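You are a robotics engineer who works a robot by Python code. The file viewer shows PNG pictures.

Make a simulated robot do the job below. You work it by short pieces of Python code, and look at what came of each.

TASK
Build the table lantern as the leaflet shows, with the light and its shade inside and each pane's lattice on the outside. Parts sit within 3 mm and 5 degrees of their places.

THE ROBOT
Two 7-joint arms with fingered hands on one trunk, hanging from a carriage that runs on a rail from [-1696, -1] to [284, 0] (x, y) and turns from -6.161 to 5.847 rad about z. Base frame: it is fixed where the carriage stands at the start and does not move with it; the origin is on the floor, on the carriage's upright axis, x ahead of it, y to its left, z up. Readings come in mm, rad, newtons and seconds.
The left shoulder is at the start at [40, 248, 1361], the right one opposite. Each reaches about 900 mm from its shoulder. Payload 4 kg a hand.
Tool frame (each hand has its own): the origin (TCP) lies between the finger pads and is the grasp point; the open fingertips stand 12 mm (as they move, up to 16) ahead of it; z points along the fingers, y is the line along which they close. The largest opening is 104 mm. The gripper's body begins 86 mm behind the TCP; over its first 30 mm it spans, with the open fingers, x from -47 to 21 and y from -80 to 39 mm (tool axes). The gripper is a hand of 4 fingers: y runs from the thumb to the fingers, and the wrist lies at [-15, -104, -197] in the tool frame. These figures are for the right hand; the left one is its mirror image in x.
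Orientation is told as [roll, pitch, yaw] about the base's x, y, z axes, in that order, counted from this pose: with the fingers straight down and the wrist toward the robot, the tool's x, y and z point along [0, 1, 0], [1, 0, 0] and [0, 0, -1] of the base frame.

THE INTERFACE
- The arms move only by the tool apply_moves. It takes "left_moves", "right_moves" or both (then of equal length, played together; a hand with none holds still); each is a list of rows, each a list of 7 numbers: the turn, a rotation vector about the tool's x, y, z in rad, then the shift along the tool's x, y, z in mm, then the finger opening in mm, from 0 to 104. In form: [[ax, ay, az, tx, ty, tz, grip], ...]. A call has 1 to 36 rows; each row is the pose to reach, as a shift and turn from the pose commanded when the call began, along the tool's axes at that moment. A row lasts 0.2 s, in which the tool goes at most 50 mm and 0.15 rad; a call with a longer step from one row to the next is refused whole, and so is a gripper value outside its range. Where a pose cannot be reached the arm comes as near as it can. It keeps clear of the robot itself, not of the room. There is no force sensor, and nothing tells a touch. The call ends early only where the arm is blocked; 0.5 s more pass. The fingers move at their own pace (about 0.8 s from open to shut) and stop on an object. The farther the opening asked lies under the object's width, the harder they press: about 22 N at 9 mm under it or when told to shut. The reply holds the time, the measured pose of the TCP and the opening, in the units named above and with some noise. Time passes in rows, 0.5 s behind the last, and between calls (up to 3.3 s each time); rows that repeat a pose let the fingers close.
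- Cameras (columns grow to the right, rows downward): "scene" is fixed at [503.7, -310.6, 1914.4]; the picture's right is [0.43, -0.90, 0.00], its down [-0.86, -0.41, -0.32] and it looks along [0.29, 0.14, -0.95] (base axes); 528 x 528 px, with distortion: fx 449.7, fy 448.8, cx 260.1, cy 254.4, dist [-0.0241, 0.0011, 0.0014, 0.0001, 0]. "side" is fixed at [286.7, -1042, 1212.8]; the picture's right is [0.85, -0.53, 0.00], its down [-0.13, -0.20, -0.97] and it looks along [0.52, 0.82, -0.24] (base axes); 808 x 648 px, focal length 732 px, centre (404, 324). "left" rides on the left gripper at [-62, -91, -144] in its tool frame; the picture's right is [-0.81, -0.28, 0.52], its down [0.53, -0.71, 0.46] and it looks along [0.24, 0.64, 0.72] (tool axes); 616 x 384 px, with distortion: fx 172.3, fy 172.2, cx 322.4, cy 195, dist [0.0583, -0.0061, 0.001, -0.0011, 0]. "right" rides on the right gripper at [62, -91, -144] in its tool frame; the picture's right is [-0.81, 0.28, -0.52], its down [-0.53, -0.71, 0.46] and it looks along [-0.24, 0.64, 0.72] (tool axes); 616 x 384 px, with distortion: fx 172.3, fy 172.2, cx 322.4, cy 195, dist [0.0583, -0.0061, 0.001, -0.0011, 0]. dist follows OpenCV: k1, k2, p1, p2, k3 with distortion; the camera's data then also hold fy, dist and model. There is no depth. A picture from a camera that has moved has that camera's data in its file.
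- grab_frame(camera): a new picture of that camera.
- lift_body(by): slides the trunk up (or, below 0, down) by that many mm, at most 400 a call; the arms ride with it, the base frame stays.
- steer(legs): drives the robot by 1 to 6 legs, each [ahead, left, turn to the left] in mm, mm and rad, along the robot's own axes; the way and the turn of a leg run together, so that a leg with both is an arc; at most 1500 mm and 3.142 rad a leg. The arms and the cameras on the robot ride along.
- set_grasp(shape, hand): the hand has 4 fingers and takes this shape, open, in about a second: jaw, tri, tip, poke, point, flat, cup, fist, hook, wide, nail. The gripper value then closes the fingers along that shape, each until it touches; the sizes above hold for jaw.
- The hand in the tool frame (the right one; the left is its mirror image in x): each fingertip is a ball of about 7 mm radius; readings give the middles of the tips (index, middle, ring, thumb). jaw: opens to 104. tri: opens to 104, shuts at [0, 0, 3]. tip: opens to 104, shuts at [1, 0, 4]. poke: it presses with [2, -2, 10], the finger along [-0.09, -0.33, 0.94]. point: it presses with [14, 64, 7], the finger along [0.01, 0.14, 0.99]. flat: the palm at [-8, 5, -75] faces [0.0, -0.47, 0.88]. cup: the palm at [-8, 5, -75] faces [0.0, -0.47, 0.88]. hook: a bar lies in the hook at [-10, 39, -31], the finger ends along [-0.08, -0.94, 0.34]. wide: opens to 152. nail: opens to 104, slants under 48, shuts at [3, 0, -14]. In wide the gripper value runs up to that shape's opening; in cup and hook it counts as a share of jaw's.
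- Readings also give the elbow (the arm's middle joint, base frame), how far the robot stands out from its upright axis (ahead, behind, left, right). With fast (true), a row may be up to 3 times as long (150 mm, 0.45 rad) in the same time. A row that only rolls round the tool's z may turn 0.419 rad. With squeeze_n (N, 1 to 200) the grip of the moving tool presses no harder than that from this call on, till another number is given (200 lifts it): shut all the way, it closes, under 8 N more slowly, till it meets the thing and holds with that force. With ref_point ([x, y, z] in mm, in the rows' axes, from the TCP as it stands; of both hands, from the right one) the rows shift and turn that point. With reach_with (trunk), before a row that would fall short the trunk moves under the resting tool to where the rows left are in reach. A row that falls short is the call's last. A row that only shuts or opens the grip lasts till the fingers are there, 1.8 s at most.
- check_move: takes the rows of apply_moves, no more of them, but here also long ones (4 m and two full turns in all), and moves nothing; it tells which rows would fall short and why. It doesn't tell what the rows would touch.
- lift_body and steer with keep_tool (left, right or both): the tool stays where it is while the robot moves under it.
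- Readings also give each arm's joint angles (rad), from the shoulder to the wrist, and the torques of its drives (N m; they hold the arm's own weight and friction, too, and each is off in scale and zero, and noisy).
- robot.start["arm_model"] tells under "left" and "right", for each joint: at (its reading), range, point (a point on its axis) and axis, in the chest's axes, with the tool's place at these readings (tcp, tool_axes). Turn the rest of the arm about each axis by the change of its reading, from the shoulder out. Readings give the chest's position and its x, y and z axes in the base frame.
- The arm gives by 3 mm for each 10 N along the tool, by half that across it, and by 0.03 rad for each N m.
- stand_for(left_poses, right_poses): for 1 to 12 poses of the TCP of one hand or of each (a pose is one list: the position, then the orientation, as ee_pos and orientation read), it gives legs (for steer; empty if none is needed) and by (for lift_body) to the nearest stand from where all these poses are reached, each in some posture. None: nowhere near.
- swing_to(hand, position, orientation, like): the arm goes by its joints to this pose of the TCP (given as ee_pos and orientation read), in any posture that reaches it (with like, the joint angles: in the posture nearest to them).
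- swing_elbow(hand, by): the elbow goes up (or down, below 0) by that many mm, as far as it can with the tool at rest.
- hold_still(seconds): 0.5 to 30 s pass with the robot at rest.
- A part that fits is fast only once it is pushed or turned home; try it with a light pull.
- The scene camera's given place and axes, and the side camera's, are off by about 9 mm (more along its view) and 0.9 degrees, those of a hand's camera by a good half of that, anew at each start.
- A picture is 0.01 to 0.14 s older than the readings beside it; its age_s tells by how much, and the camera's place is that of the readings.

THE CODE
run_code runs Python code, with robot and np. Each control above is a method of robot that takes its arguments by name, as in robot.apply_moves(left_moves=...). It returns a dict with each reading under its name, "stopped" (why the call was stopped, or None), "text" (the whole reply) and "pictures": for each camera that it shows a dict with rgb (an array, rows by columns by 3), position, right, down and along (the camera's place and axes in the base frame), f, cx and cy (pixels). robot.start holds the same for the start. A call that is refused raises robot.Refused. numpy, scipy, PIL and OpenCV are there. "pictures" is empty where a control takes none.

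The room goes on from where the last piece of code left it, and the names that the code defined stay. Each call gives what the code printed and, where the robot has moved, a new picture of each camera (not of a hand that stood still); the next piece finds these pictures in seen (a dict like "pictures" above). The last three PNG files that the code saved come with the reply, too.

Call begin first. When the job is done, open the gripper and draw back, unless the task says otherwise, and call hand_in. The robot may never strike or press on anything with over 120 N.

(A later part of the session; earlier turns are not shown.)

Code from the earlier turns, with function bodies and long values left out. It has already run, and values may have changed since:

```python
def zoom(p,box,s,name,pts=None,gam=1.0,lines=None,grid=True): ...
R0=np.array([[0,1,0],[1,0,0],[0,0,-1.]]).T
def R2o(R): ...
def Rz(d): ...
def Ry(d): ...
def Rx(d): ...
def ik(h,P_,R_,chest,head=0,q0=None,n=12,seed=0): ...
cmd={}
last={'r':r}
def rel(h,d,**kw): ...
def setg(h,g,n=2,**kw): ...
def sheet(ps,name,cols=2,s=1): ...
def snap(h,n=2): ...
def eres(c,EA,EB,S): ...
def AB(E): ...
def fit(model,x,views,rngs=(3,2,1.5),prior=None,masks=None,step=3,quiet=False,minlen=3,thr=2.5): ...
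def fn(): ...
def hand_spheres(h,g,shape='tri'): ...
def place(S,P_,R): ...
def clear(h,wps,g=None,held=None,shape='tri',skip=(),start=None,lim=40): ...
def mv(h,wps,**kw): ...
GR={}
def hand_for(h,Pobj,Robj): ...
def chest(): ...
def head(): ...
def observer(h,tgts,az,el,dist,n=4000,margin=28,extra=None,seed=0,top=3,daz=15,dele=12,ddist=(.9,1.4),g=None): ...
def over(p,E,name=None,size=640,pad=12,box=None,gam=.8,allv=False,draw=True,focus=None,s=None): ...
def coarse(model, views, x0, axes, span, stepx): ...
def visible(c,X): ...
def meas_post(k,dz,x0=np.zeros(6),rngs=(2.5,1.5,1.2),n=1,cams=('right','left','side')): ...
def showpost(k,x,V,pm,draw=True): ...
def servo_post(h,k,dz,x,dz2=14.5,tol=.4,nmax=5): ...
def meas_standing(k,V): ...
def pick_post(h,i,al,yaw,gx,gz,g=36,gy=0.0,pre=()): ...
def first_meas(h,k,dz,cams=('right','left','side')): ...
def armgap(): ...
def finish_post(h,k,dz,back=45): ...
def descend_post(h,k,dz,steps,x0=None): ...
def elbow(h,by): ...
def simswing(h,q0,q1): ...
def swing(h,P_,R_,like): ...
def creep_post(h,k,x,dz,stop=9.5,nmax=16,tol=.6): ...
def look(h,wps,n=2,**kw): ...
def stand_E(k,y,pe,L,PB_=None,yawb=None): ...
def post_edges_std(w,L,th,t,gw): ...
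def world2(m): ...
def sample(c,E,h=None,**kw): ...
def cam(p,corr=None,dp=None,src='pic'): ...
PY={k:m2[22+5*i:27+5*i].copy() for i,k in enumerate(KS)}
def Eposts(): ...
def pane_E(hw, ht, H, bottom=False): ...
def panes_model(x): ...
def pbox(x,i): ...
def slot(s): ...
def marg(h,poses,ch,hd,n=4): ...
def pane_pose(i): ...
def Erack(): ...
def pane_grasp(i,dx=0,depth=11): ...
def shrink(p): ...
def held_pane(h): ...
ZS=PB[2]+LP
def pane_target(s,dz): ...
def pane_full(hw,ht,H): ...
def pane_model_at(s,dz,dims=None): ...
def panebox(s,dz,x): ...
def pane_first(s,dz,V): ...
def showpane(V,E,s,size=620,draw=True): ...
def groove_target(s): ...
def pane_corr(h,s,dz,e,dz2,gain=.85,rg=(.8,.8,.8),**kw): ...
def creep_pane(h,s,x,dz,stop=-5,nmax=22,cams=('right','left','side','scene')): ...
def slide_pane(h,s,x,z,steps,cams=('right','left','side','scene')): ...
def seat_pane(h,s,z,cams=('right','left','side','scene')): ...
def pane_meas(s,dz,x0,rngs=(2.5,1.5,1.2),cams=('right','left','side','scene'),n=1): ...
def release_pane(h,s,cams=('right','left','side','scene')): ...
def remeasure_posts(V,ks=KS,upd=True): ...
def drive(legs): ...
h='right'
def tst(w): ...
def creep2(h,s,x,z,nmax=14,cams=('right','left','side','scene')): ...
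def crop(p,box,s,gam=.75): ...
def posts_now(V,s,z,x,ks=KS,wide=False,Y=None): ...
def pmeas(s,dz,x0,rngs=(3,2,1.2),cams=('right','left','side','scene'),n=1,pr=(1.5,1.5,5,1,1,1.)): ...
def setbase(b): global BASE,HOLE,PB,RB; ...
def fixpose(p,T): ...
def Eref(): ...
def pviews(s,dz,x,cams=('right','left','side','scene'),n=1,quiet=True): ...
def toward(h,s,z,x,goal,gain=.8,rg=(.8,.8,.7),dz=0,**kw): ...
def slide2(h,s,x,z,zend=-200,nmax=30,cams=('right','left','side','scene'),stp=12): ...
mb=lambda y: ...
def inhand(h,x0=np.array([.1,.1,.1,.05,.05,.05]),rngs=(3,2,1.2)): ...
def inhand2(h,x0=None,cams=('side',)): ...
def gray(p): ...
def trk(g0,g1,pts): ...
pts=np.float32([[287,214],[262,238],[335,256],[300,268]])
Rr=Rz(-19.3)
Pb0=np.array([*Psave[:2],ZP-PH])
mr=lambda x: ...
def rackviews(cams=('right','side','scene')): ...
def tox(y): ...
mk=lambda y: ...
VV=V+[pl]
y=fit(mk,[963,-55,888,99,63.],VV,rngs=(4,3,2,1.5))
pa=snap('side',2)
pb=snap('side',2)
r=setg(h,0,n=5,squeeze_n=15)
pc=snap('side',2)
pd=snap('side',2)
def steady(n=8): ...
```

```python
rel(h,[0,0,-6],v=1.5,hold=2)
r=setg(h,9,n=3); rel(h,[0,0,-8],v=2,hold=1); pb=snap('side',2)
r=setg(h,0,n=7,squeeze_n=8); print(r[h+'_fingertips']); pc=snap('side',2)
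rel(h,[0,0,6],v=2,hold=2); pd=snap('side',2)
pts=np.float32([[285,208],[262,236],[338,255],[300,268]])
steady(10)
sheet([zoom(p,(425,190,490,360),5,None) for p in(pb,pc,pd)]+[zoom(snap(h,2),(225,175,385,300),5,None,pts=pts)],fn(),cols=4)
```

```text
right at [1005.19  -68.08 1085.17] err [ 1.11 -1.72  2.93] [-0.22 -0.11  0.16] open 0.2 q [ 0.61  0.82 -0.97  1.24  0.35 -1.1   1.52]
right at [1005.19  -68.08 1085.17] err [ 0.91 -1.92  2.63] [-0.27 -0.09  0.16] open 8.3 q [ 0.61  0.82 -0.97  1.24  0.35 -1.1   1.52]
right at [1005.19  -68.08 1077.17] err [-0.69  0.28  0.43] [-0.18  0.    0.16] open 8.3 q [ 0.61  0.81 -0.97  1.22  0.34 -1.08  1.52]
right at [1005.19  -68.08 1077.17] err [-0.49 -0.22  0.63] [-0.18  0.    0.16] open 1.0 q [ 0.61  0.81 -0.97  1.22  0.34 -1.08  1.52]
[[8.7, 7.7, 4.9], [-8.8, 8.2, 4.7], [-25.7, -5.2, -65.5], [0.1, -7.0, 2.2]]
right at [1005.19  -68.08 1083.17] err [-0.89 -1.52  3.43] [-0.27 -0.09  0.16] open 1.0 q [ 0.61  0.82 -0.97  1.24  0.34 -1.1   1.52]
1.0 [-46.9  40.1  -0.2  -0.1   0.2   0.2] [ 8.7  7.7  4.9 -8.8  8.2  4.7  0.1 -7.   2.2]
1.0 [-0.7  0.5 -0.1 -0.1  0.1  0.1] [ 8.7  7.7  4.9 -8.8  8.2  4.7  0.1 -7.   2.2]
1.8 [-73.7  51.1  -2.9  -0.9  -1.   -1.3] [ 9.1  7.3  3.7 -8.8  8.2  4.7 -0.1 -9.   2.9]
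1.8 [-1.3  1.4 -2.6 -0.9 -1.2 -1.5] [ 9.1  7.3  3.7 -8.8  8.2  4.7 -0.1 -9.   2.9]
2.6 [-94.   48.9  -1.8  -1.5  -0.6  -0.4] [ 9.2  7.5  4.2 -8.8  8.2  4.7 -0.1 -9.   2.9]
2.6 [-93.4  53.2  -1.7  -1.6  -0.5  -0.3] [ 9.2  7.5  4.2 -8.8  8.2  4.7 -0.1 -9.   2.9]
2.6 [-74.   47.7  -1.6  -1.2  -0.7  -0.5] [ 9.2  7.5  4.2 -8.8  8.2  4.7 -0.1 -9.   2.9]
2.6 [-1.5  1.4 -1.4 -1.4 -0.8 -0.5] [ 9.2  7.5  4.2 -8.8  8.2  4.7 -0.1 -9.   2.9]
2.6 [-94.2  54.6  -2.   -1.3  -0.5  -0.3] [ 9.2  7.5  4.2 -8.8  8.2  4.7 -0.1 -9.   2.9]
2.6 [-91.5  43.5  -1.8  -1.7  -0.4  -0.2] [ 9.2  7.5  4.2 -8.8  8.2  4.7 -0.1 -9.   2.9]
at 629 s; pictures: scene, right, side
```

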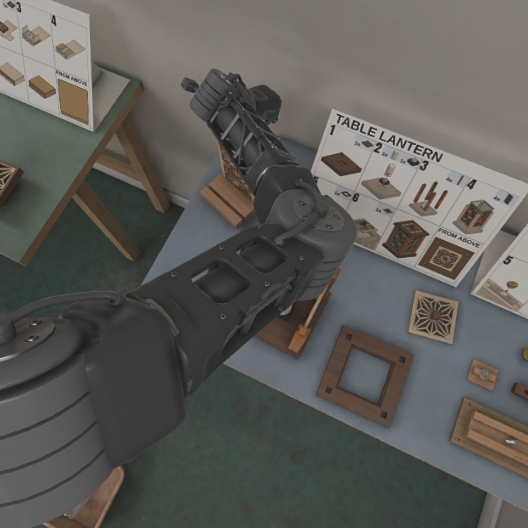

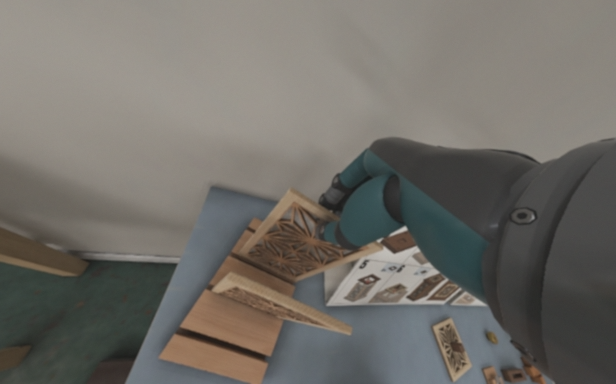

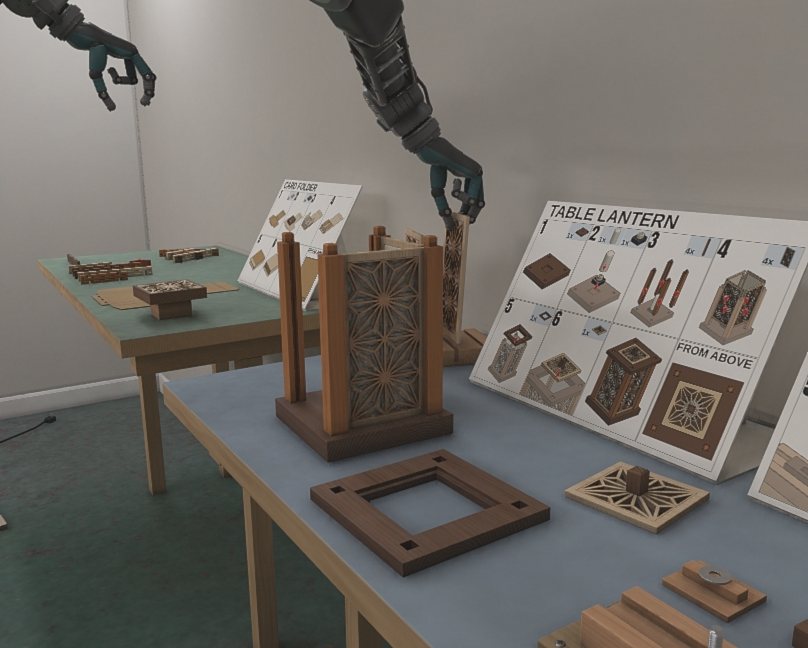

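```python
pts=np.float32([[300,240],[262,236],[338,255],[300,268]])
steady(5)
GR[h]=(np.array([-.5,-.8,-14.3]),GR[h][1])
w=[(np.r_[cmd[h][0][:2],1200],cmd[h][1]),(np.array([930,-90,1340.]),Rz(0)@R0)]
clear(h,w,held=held_pane(h)); mv(h,w,v=20,w=.07)
s='n'; Pt,Rt=hand_for(h,*pane_target(s,30)); print(Pt,np.degrees(R2o(Rt)))
print(chest(),head(),last['r']['robot x, y, heading'],last['r']['trunk travel left (down, up)'])
for x0 in(0,60,120,180,260):
    for hd in(-20,-10,0,15,33):
        for cz in(1540,1603):
            ms=[]
            for dz in(15,-120,-240):
                o=ik(h,Pt+[0,0,dz],Rt,np.array([x0,0,cz]),hd,q0=[.6,.9,-.9,1.8,.6,-1.1,1.0],n=1); ms.append(round(o[0][0],2) if o else -1)
            if min(ms)>.15: print(x0,hd,cz,ms,o[0][1])
```

```text
2.6 [-15.8  -1.7   0.8   0.5  -0.7  -0.4] [ 9.2  7.5  4.2 -8.8  8.2  4.7 -0.1 -9.   2.9]
2.6 [-0.8 -0.1  0.4  0.2 -0.3 -0.3] [ 9.2  7.5  4.2 -8.8  8.2  4.7 -0.1 -9.   2.9]
2.6 [-2.  -0.   0.7  0.3 -0.5 -0.3] [ 9.2  7.5  4.2 -8.8  8.2  4.7 -0.1 -9.   2.9]
2.6 [-1.  -0.   0.5  0.2 -0.3 -0.3] [ 9.2  7.5  4.2 -8.8  8.2  4.7 -0.1 -9.   2.9]
2.7 [-0.7  0.  -0.2  0.3 -0.2 -0.3] [ 9.2  7.3  3.7 -8.8  8.2  4.7 -0.1 -9.   2.9]
clear: [(('held', 'rackfoot'), (12.1, [1005.0, -68.0, 1094.0])), (('held', 'W_1'), (21.5, [965.0, -80.0, 1274.0])), (('held', 'table'), (39.6, [1005.0, -68.0, 1094.0]))]
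right at [ 930.  -90. 1340.] err [-1.4  1.2  1.5] [ 0.17 -0.34 -0.11] open 2.6 q [ 0.67  1.4  -0.79  2.04  0.78 -1.3   1.27]
[ 648.33 -266.54 1316.64] [-0.24 -0.2  -2.44]
[ 259.7    0.3 1603.9] 33.187917955598515 [259.2, -1.3, 0.579] [-726.0, 37.0]
0 -20 1540 [np.float64(0.7), np.float64(0.64), np.float64(0.5)] [ 0.97  0.1  -1.17  0.79  0.64 -0.76  0.47]
0 -20 1603 [np.float64(0.68), np.float64(0.58), np.float64(0.31)] [ 0.97 -0.09 -1.17  0.35  0.75 -0.52  0.28]
0 -10 1540 [np.float64(0.77), np.float64(0.91), np.float64(0.79)] [ 0.83  0.39 -1.03  1.1   0.53 -0.86  0.59]
0 -10 1603 [np.float64(0.83), np.float64(0.85), np.float64(0.69)] [ 0.8   0.29 -1.05  0.87  0.51 -0.7   0.56]
0 0 1540 [np.float64(0.75), np.float64(0.9), np.float64(1.05)] [ 0.7   0.65 -0.95  1.33  0.51 -0.9   0.73]
0 0 1603 [np.float64(0.81), np.float64(1.0), np.float64(0.96)] [ 0.66  0.56 -0.95  1.14  0.45 -0.76  0.71]
0 15 1540 [np.float64(0.61), np.float64(0.7), np.float64(0.92)] [ 0.45  1.05 -0.84  1.6   0.51 -0.86  1.  ]
0 15 1603 [np.float64(0.63), np.float64(0.8), np.float64(1.09)] [ 0.41  0.93 -0.84  1.43  0.42 -0.75  1.  ]
0 33 1540 [np.float64(0.39), np.float64(0.49), np.float64(0.71)] [ 0.11  1.59 -0.9   1.8   0.37 -0.62  1.71]
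0 33 1603 [np.float64(0.42), np.float64(0.59), np.float64(0.87)] [-0.03  1.4  -0.77  1.64  0.27 -0.6   1.67]
60 -20 1540 [np.float64(0.77), np.float64(0.81), np.float64(0.7)] [ 0.82  0.3  -1.11  1.19  0.49 -0.89  0.6 ]
60 -20 1603 [np.float64(0.81), np.float64(0.76), np.float64(0.62)] [ 0.78  0.22 -1.13  0.99  0.46 -0.74  0.58]
60 -10 1540 [np.float64(0.73), np.float64(0.86), np.float64(0.94)] [ 0.71  0.54 -1.02  1.41  0.45 -0.94  0.72]
60 -10 1603 [np.float64(0.78), np.float64(0.96), np.float64(0.86)] [ 0.65  0.46 -1.02  1.23  0.39 -0.8   0.7 ]
60 0 1540 [np.float64(0.61), np.float64(0.71), np.float64(0.92)] [ 0.58  0.79 -0.95  1.59  0.44 -0.95  0.87]
60 0 1603 [np.float64(0.64), np.float64(0.8), np.float64(1.09)] [ 0.52  0.7  -0.94  1.42  0.36 -0.82  0.86]
60 15 1540 [np.float64(0.39), np.float64(0.48), np.float64(0.7)] [ 0.3   1.18 -0.82  1.81  0.42 -0.87  1.19]
60 15 1603 [np.float64(0.41), np.float64(0.58), np.float64(0.87)] [ 0.25  1.05 -0.82  1.65  0.31 -0.79  1.19]
60 33 1540 [np.float64(0.19), np.float64(0.3), np.float64(0.53)] [ 0.22  1.68 -1.14  1.99  0.16 -0.68  1.97]
60 33 1603 [np.float64(0.22), np.float64(0.4), np.float64(0.69)] [-0.06  1.5  -0.91  1.82  0.05 -0.67  1.98]
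120 -20 1540 [np.float64(0.72), np.float64(0.82), np.float64(0.85)] [ 0.7   0.45 -1.09  1.48  0.41 -0.98  0.68]
120 -20 1603 [np.float64(0.75), np.float64(0.91), np.float64(0.78)] [ 0.64  0.38 -1.09  1.3   0.35 -0.83  0.67]
120 -10 1540 [np.float64(0.55), np.float64(0.64), np.float64(0.86)] [ 0.59  0.68 -1.02  1.65  0.39 -0.99  0.82]
120 -10 1603 [np.float64(0.57), np.float64(0.74), np.float64(1.0)] [ 0.53  0.59 -1.01  1.49  0.31 -0.86  0.81]
120 0 1540 [np.float64(0.39), np.float64(0.49), np.float64(0.71)] [ 0.46  0.91 -0.94  1.81  0.37 -0.98  0.99]
120 0 1603 [np.float64(0.42), np.float64(0.59), np.float64(0.87)] [ 0.39  0.81 -0.93  1.64  0.27 -0.86  0.99]
120 15 1540 [np.float64(0.18), np.float64(0.29), np.float64(0.52)] [ 0.16  1.3  -0.81  2.    0.3  -0.89  1.38]
120 15 1603 [np.float64(0.21), np.float64(0.39), np.float64(0.68)] [ 0.1   1.15 -0.81  1.83  0.18 -0.82  1.37]
180 -20 1540 [np.float64(0.49), np.float64(0.58), np.float64(0.8)] [ 0.59  0.59 -1.08  1.71  0.35 -1.02  0.76]
180 -20 1603 [np.float64(0.51), np.float64(0.68), np.float64(0.92)] [ 0.51  0.51 -1.07  1.55  0.27 -0.89  0.74]
180 -10 1540 [np.float64(0.33), np.float64(0.43), np.float64(0.65)] [ 0.48  0.8  -1.01  1.86  0.32 -1.02  0.92]
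180 -10 1603 [np.float64(0.36), np.float64(0.53), np.float64(0.82)] [ 0.4   0.72 -1.    1.7   0.22 -0.9   0.91]
180 0 1540 [np.float64(0.18), np.float64(0.29), np.float64(0.52)] [ 0.33  1.03 -0.92  1.99  0.28 -1.    1.11]
180 0 1603 [np.float64(0.21), np.float64(0.4), np.float64(0.69)] [ 0.26  0.92 -0.92  1.83  0.17 -0.89  1.12]
260 -20 1540 [np.float64(0.21), np.float64(0.31), np.float64(0.54)] [ 0.43  0.75 -1.06  1.97  0.26 -1.05  0.86]
260 -20 1603 [np.float64(0.24), np.float64(0.42), np.float64(0.71)] [ 0.35  0.68 -1.05  1.81  0.16 -0.92  0.84]
at 638 s; pictures: scene, right, side
```

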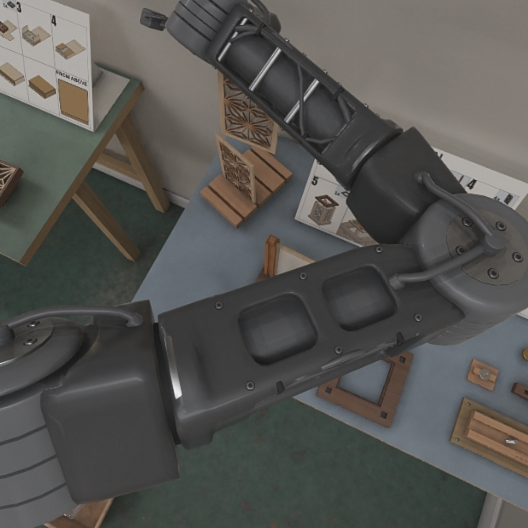

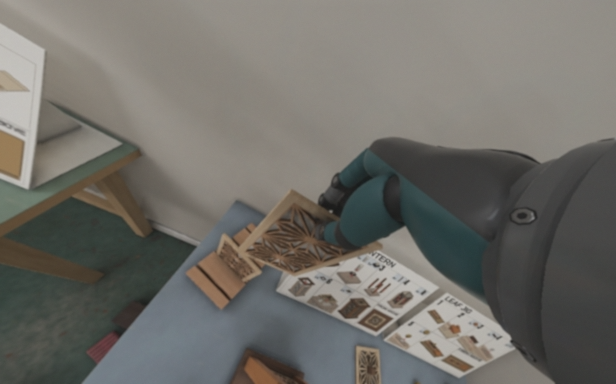

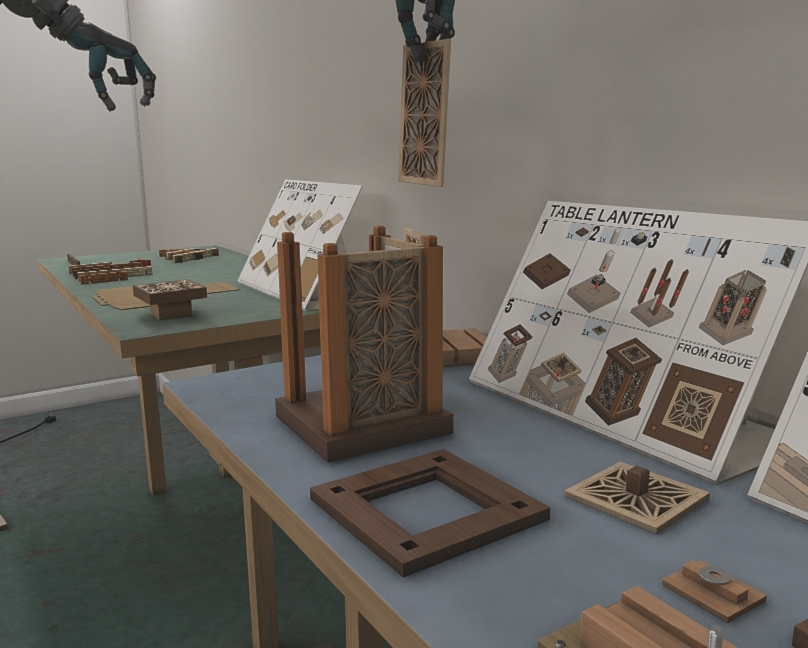

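```python
mv(h,[(np.array([880,-60,1345.]),Rz(12)@R0)],v=20,w=.07)
drive([[0,0,float(-np.radians(head()))]])
drive([[-100,0,0]])
print(last['r']['right_opening'])
```

```text
right at [ 880.  -60. 1345.] err [-0.9 -1.5  1.4] [-0.1  -0.37  0.2 ] open 2.3 q [ 0.64  1.46 -0.79  2.19  0.81 -1.22  1.19]
left [ 743.1   107.94 1290.  ] err [-1.4  -0.04 -0.2 ] [-0.05 -0.07  0.07]
right [ 739.99 -396.83 1345.  ] err [-1.29 -0.37  2.1 ] [-0.27 -0.2   0.1 ]
chest [ 259.7    0.3 1603.9] head -0.86 None
left [ 643.6   108.14 1290.  ] err [-1.9  -1.84 -1.  ] [-0.05 -0.07  0.07]
right [ 640.49 -396.63 1345.  ] err [-1.89 -1.57  1.8 ] [-0.27 -0.2   0.1 ]
chest [ 160.2    0.5 1603.4] head -0.86 None
2.3
at 644 s; pictures: scene, right, left, side
```

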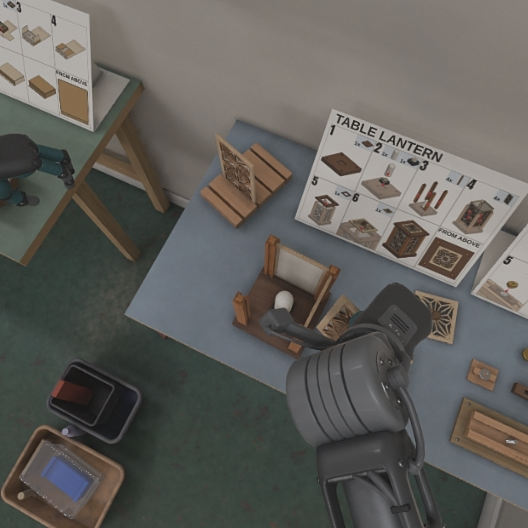

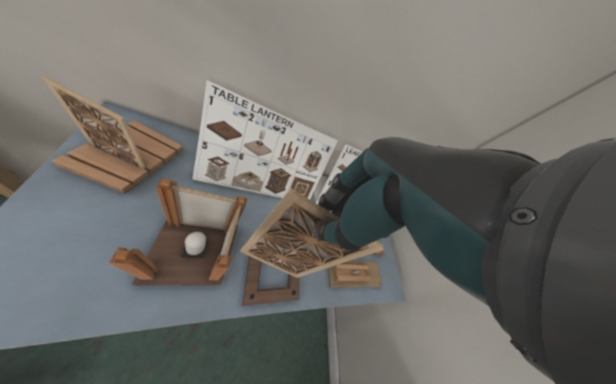

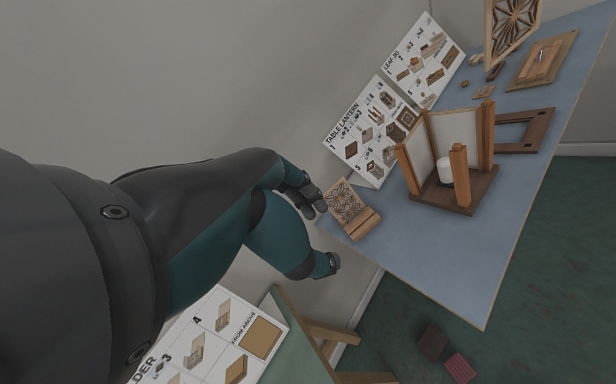

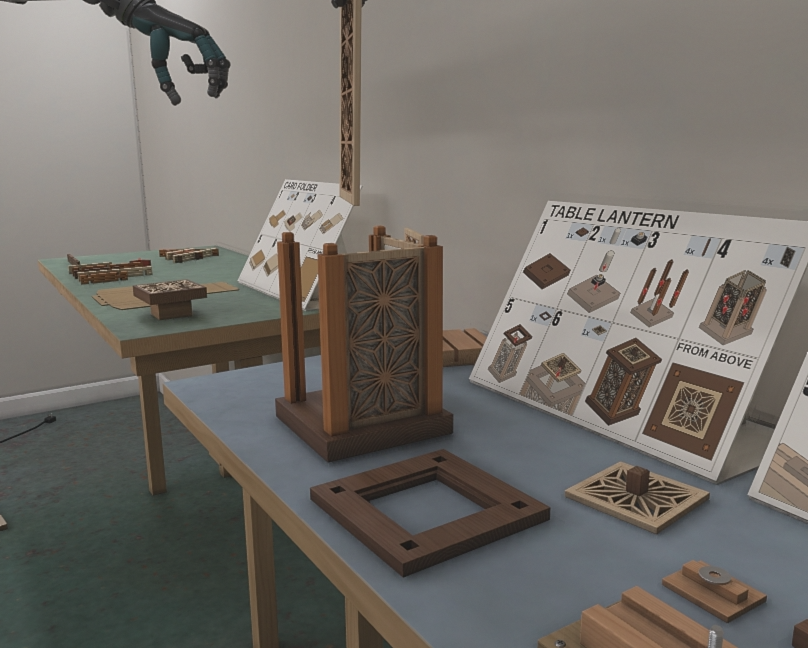

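```python
drive([[0,0,float(np.radians(-18))]])
w=[(np.array([590,-330,1345.]),Rz(-10)@R0),(Pt+[0,0,20],Rt),(Pt,Rt)]
clear(h,w,held=held_pane(h)); print(tst(w+[(Pt-[0,0,238],Rt)]))
mv(h,w,v=20,w=.07,hold=2)
P_,Rs_=slot(s)
low=np.concatenate([place(np.r_[hand_spheres(h,20),held_pane(h)],Pt-[0,0,dz],Rt) for dz in(0,60,120,180,240)])
tg=[np.r_[P_[:2],ZS-20]]+[np.r_[P_[:2],ZS+z_]+Rs_@[0,a,0] for a in(-70,70) for z_ in(-205,40)]
OO=[]
for az,el,D in((-50,15,190),(-60,10,200),(-40,10,200)):
    print(az); OO+=observer('left',tg,az,el,D,extra=low,top=2,daz=10,dele=10)
```

```text
left [ 652.83  -49.3  1290.  ] err [-1.03 -1.3  -1.  ] [-0.07 -0.05 -0.06]
right [ 491.19 -527.49 1345.  ] err [-2.19 -0.51  1.6 ] [-0.3  -0.27  0.2 ]
chest [ 160.1    0.5 1603.4] head -19.18 None
clear: [(('held', 'P_nr'), (16.2, [648.0, -267.0, 1317.0])), (('held', 'P_nl'), (16.2, [648.0, -267.0, 1317.0])), (('held', 'W_r'), (32.3, [648.0, -267.0, 1317.0]))]
every row is in reach
right at [ 648.33 -266.54 1316.64] err [-0.03  0.04 -0.34] [-0.4  -0.13  0.26] open 1.0 q [ 0.89  0.65 -1.04  1.93  0.64 -1.34  0.78]
-50
obs [ 707.25 -162.72 1031.24] [ -1.74 -30.55 -39.01] clear 33 D 185 az -59 el 11 marg 0.63
obs [ 683.06 -168.41 1045.36] [-11.95 -21.79 -30.27] clear 29 D 193 az -54 el 24 marg 0.72
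-60
obs [ 687.35 -159.73 1034.41] [ -7.39 -26.9  -35.1 ] clear 32 D 198 az -56 el 15 marg 0.69
obs [ 696.44 -140.99 1071.93] [ 17.58 -26.84 -45.35] clear 34 D 201 az -52 el 18 marg 0.77
-40
obs [ 693.56 -133.25 1098.47] [ 28.59 -27.61 -48.61] clear 41 D 206 az -48 el 19 marg 0.77
obs [ 680.4  -151.3  1019.06] [-30.38 -41.26   3.19] clear 31 D 187 az -42 el 0 marg 0.36
at 650 s; pictures: scene, right, left, side
```

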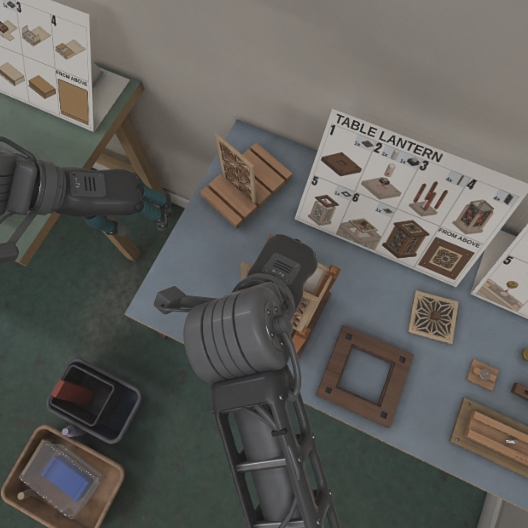

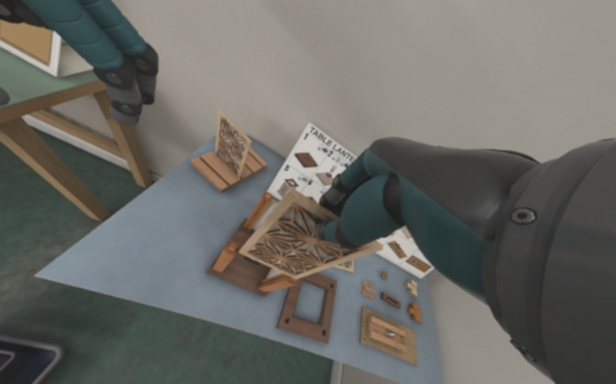

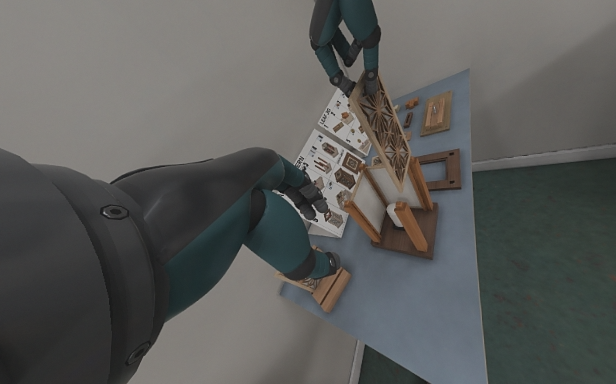

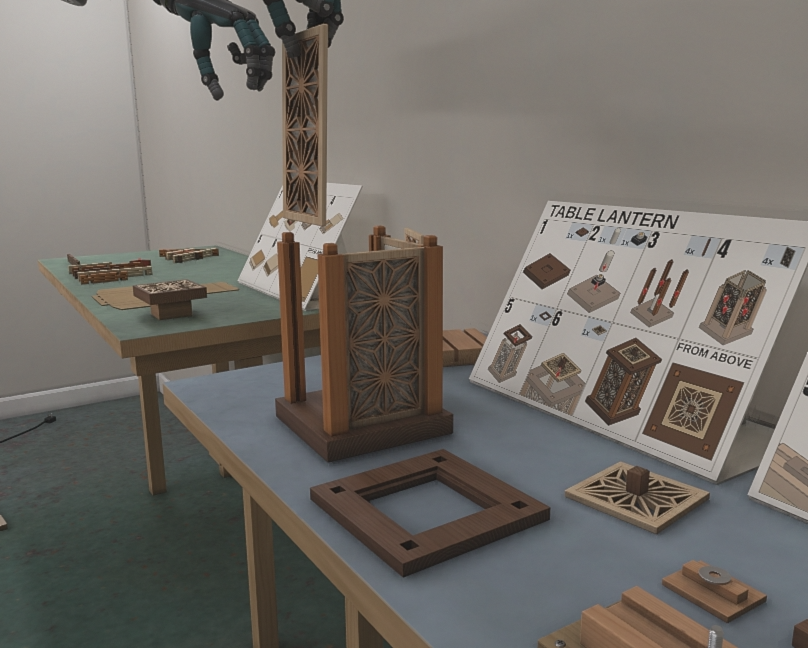

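```python
Po,Ro=[o for o in OO if abs(o[0][0]-693.56)<.1][0]
wl=[(np.array([670,-40,1200.]),Rz(-35)@Ry(-18)@Rx(12)@R0),(Po+[0,45,20],Ro),(Po,Ro)]
clear('left',wl)
mv('left',wl,v=25,hold=2); armgap()
V=pviews(s,30,np.zeros(6),n=2,quiet=False); x=pane_first(s,30,V); gt=groove_target(s); print(gt)
Y=posts_now(V,s,30,x)
showpane(V,pane_model_at(s,30)(x),s,size=600)
```

```text
clear: []
left at [ 693.56 -133.25 1098.47] err [-2.66  1.65  0.53] [-0.05 -0.04 -0.09] open 43.8 q [ 0.69  0.44 -1.6   1.51 -0.63 -1.07  1.38]
arm gap 156.0 arms to things [(170, 'P_nl'), (371, 'P_nr')]
true-cmd [ 0.82  0.47 -1.55] [-6.75 -5.19  3.09] meas-cmd [ 0.02  0.7  -1.33] n 252 med 0.23
true-cmd [-0.81  1.57 -0.73] [-3.6  -4.5   2.37] meas-cmd [-1.74  1.09 -0.42] n 1142 med 0.15
coarse [-4.   -4.1   0.   -0.74  1.58 -2.  ]
fit [-3.35 -4.65  0.31 -0.59  1.4  -2.52] sd [0.05 0.06 0.04 0.03 0.03 0.03] n [79, 142, 145, 16] med 0.23
[ 0.  0.  0.  0.  0. -0.]
    nl top [-0.29  0.36] yaw -0.3;    nr top [-0.37  0.77] yaw -0.1;    fr top [-0.6  -0.11] yaw 0.3;    fl top [-0.23  0.23] yaw 0.1;
at 653 s; pictures: scene, left, side, v72.png
```

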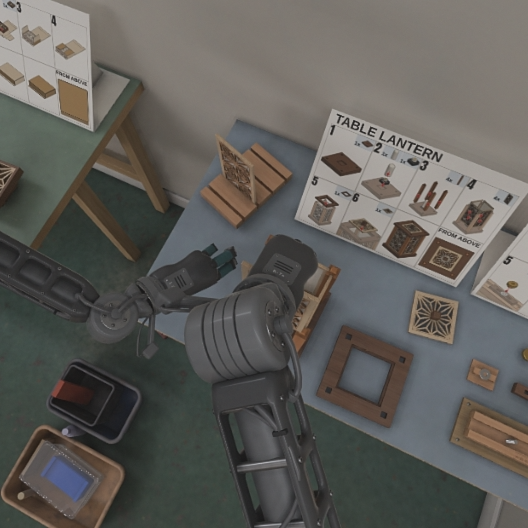

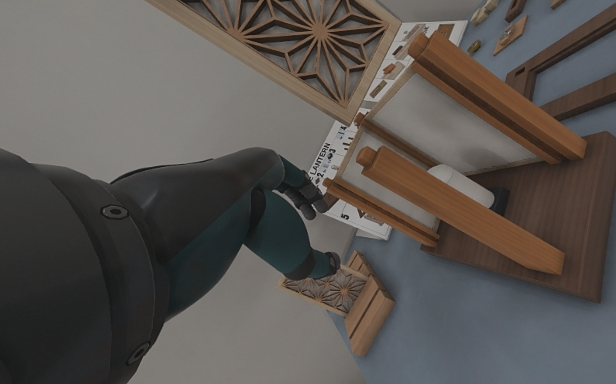

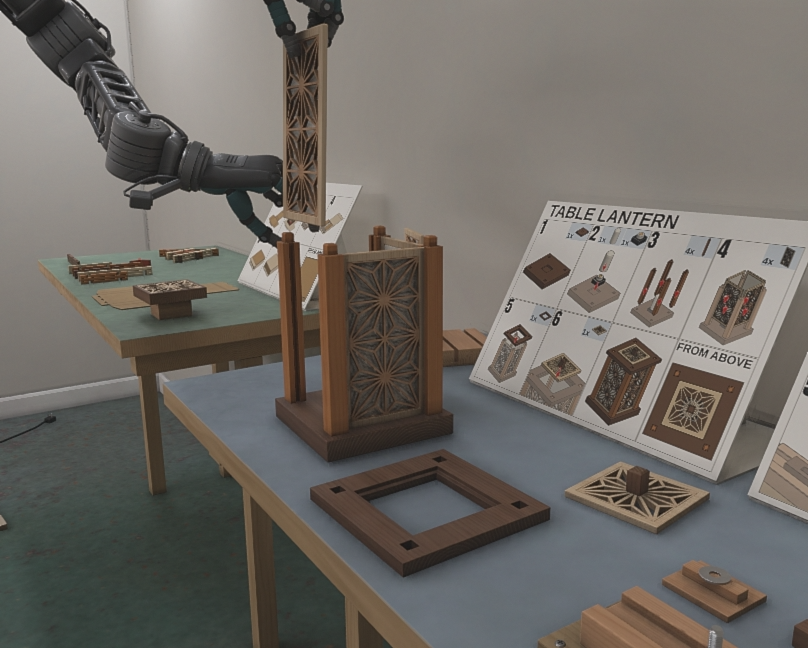

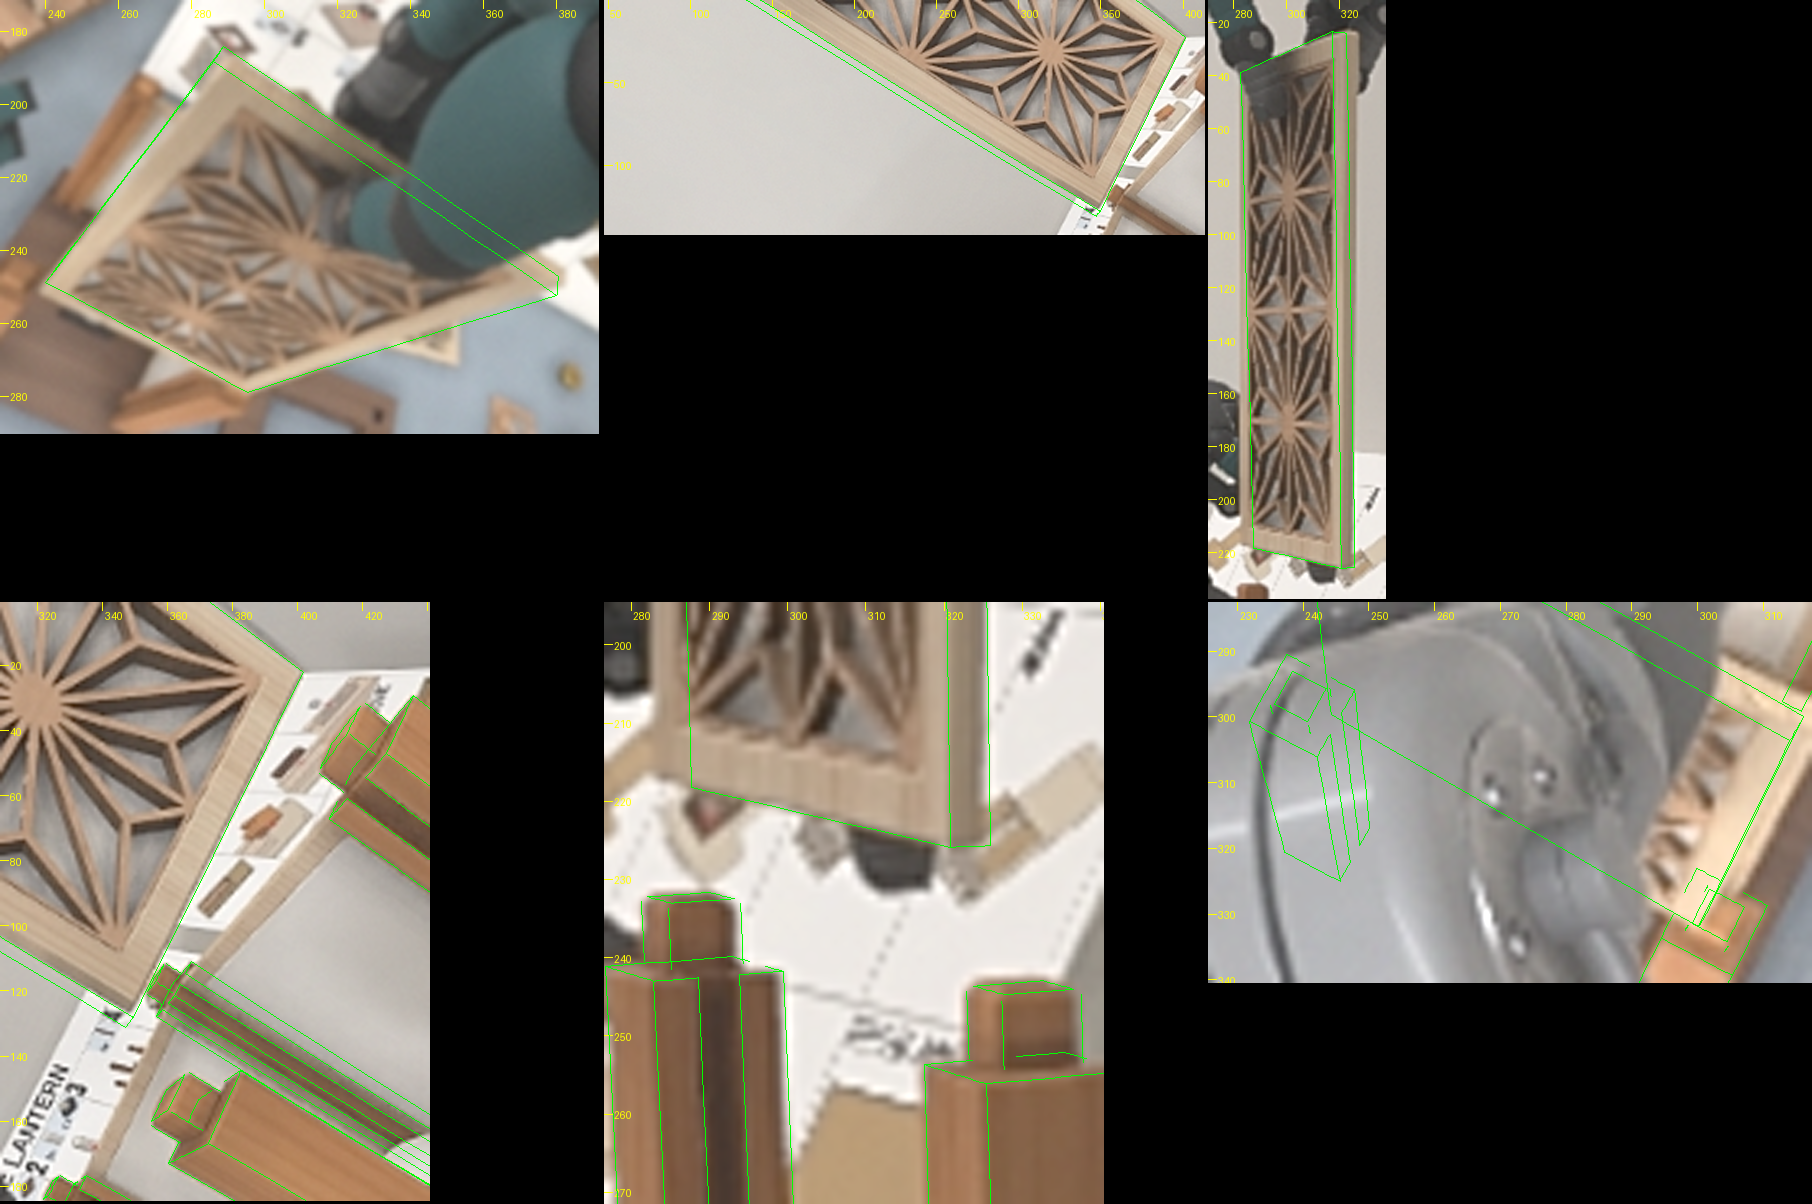

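```python
def pane_first2(s,dz,V,nst=14):
    pm=pane_model_at(s,dz); cs=[cam(p) for p in V]; rs=np.random.RandomState(1); res=[]
    def tox(y): return np.array([y[0],y[1],y[5],np.degrees((y[1]-y[4])/200),-np.degrees((y[0]-y[3])/200),y[2]])
    def score(x):
        E=pm(x); EA,EB=AB(E); sc=0
        for c,p in zip(cs,V):
            S=sample(c,E,p['h'],rng=1.5,step=3,minlen=3,thr=2.5,mask=p.get('mask'))
            if len(S[0]): sc+=np.sum(np.exp(-(eres(c,EA,EB,S)/.45)**2))
        return sc
    for al in(-6,-2,2,6):
        y=coarse(lambda y:pm(tox(y)),V,[0,al,0,0,al*.3,0],(0,2,3),(12,10,4),(2,2,2))
        y=coarse(lambda y:pm(tox(y)),V,y,(1,4,5),(2,3,3),(1,1.5,1.5))
        x=fit(pm,tox(y)+.01,V,rngs=(3,2,1.5,1.2),quiet=True); res.append((score(x),x)); print(round(res[-1][0]),x)
    return max(res,key=lambda a:a[0])[1]
x=pane_first2(s,30,V)
showpane(V[:3],pane_model_at(s,30)(x),s,size=600)
```

```text
366 [-6.72 -3.98  0.86  0.44  2.68  0.39]
253 [-7.98 -1.16  0.95  0.23  2.73 -1.95]
144 [-0.89  2.05 -0.23 -1.25  1.31 -2.13]
144 [-0.84  2.14 -0.22 -1.21  1.29 -2.21]
at 653 s; pictures: v73.png
```

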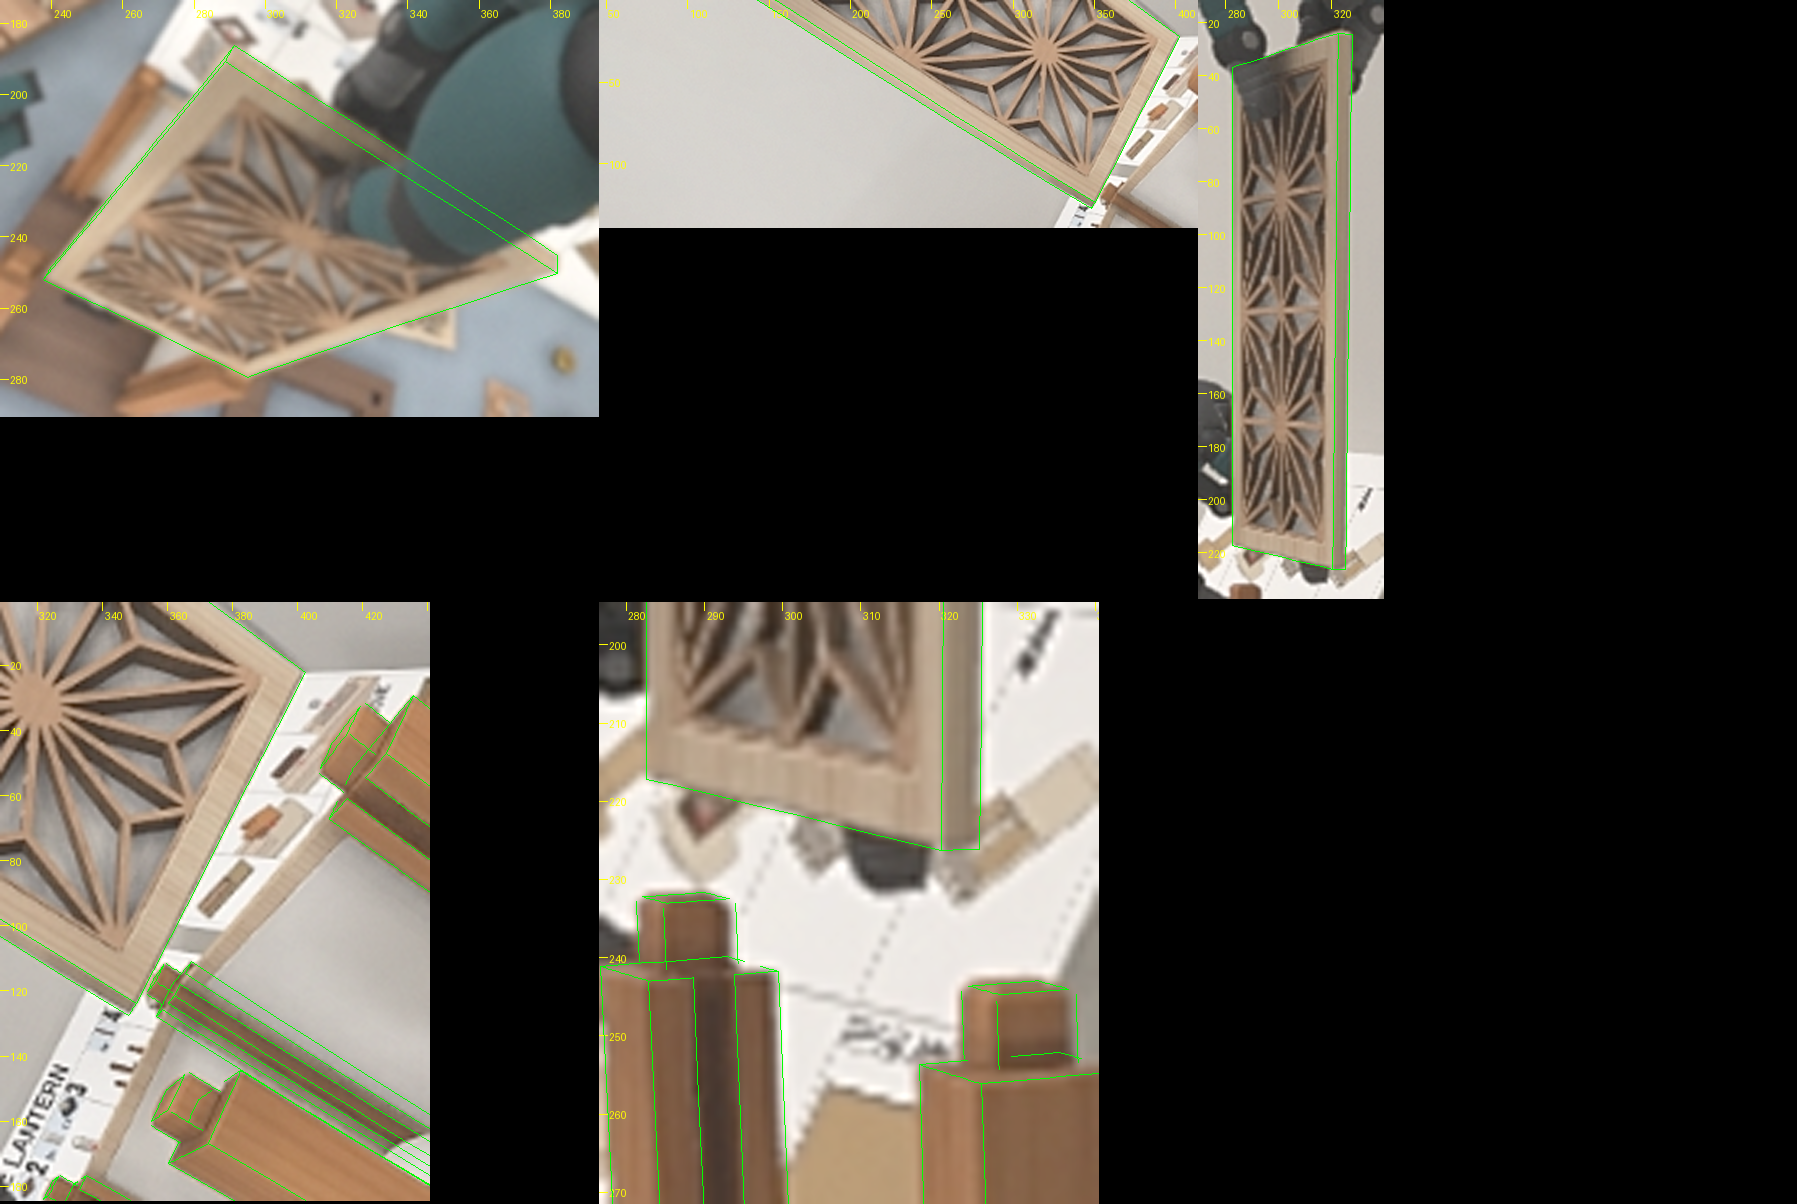

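```python
Y=posts_now(V,s,30,x); PY.update(Y); gt=groove_target(s); print(gt)
z=30+x[2]; x[2]=0
for z2 in(26,20,15):
    x=toward(h,s,z,x,gt,gain=.9 if z2>25 else .7,rg=(.9,.9,.8) if z2>25 else (.6,.6,.6),dz=z2-z); z=z2
    x,e,V,pm=pmeas(s,z,x,rngs=(4,2.5,1.5,1.2),pr=(5,5,5,3,3,3)); z+=x[2]; x[2]=0
showpane(V[:3],pane_model_at(s,z)(x),s,size=600)
```

```text
nl top [-0.29  0.36] yaw -0.3;    nr top [-0.37  0.77] yaw -0.1;    fr top [-0.6  -0.11] yaw 0.3;    fl top [-0.23  0.23] yaw 0.1;
[-0.36  0.54  0.    0.    0.   -0.02]
z 27.4 corners n -2.97 -3.25 along 0.64 rot [ 0.21  0.53 -0.15] top n,a -1.22 -0.10 1.2
z 20.3 corners n -1.87 -1.54 along 0.72 rot [0.15 0.39 0.17] top n,a -0.31 0.18 1.2
z 15.0 corners n -3.14 -1.37 along 0.48 rot [-0.46  0.75  0.93] top n,a 0.42 2.13 0.0
at 656 s; pictures: scene, right, side, v74.png
```

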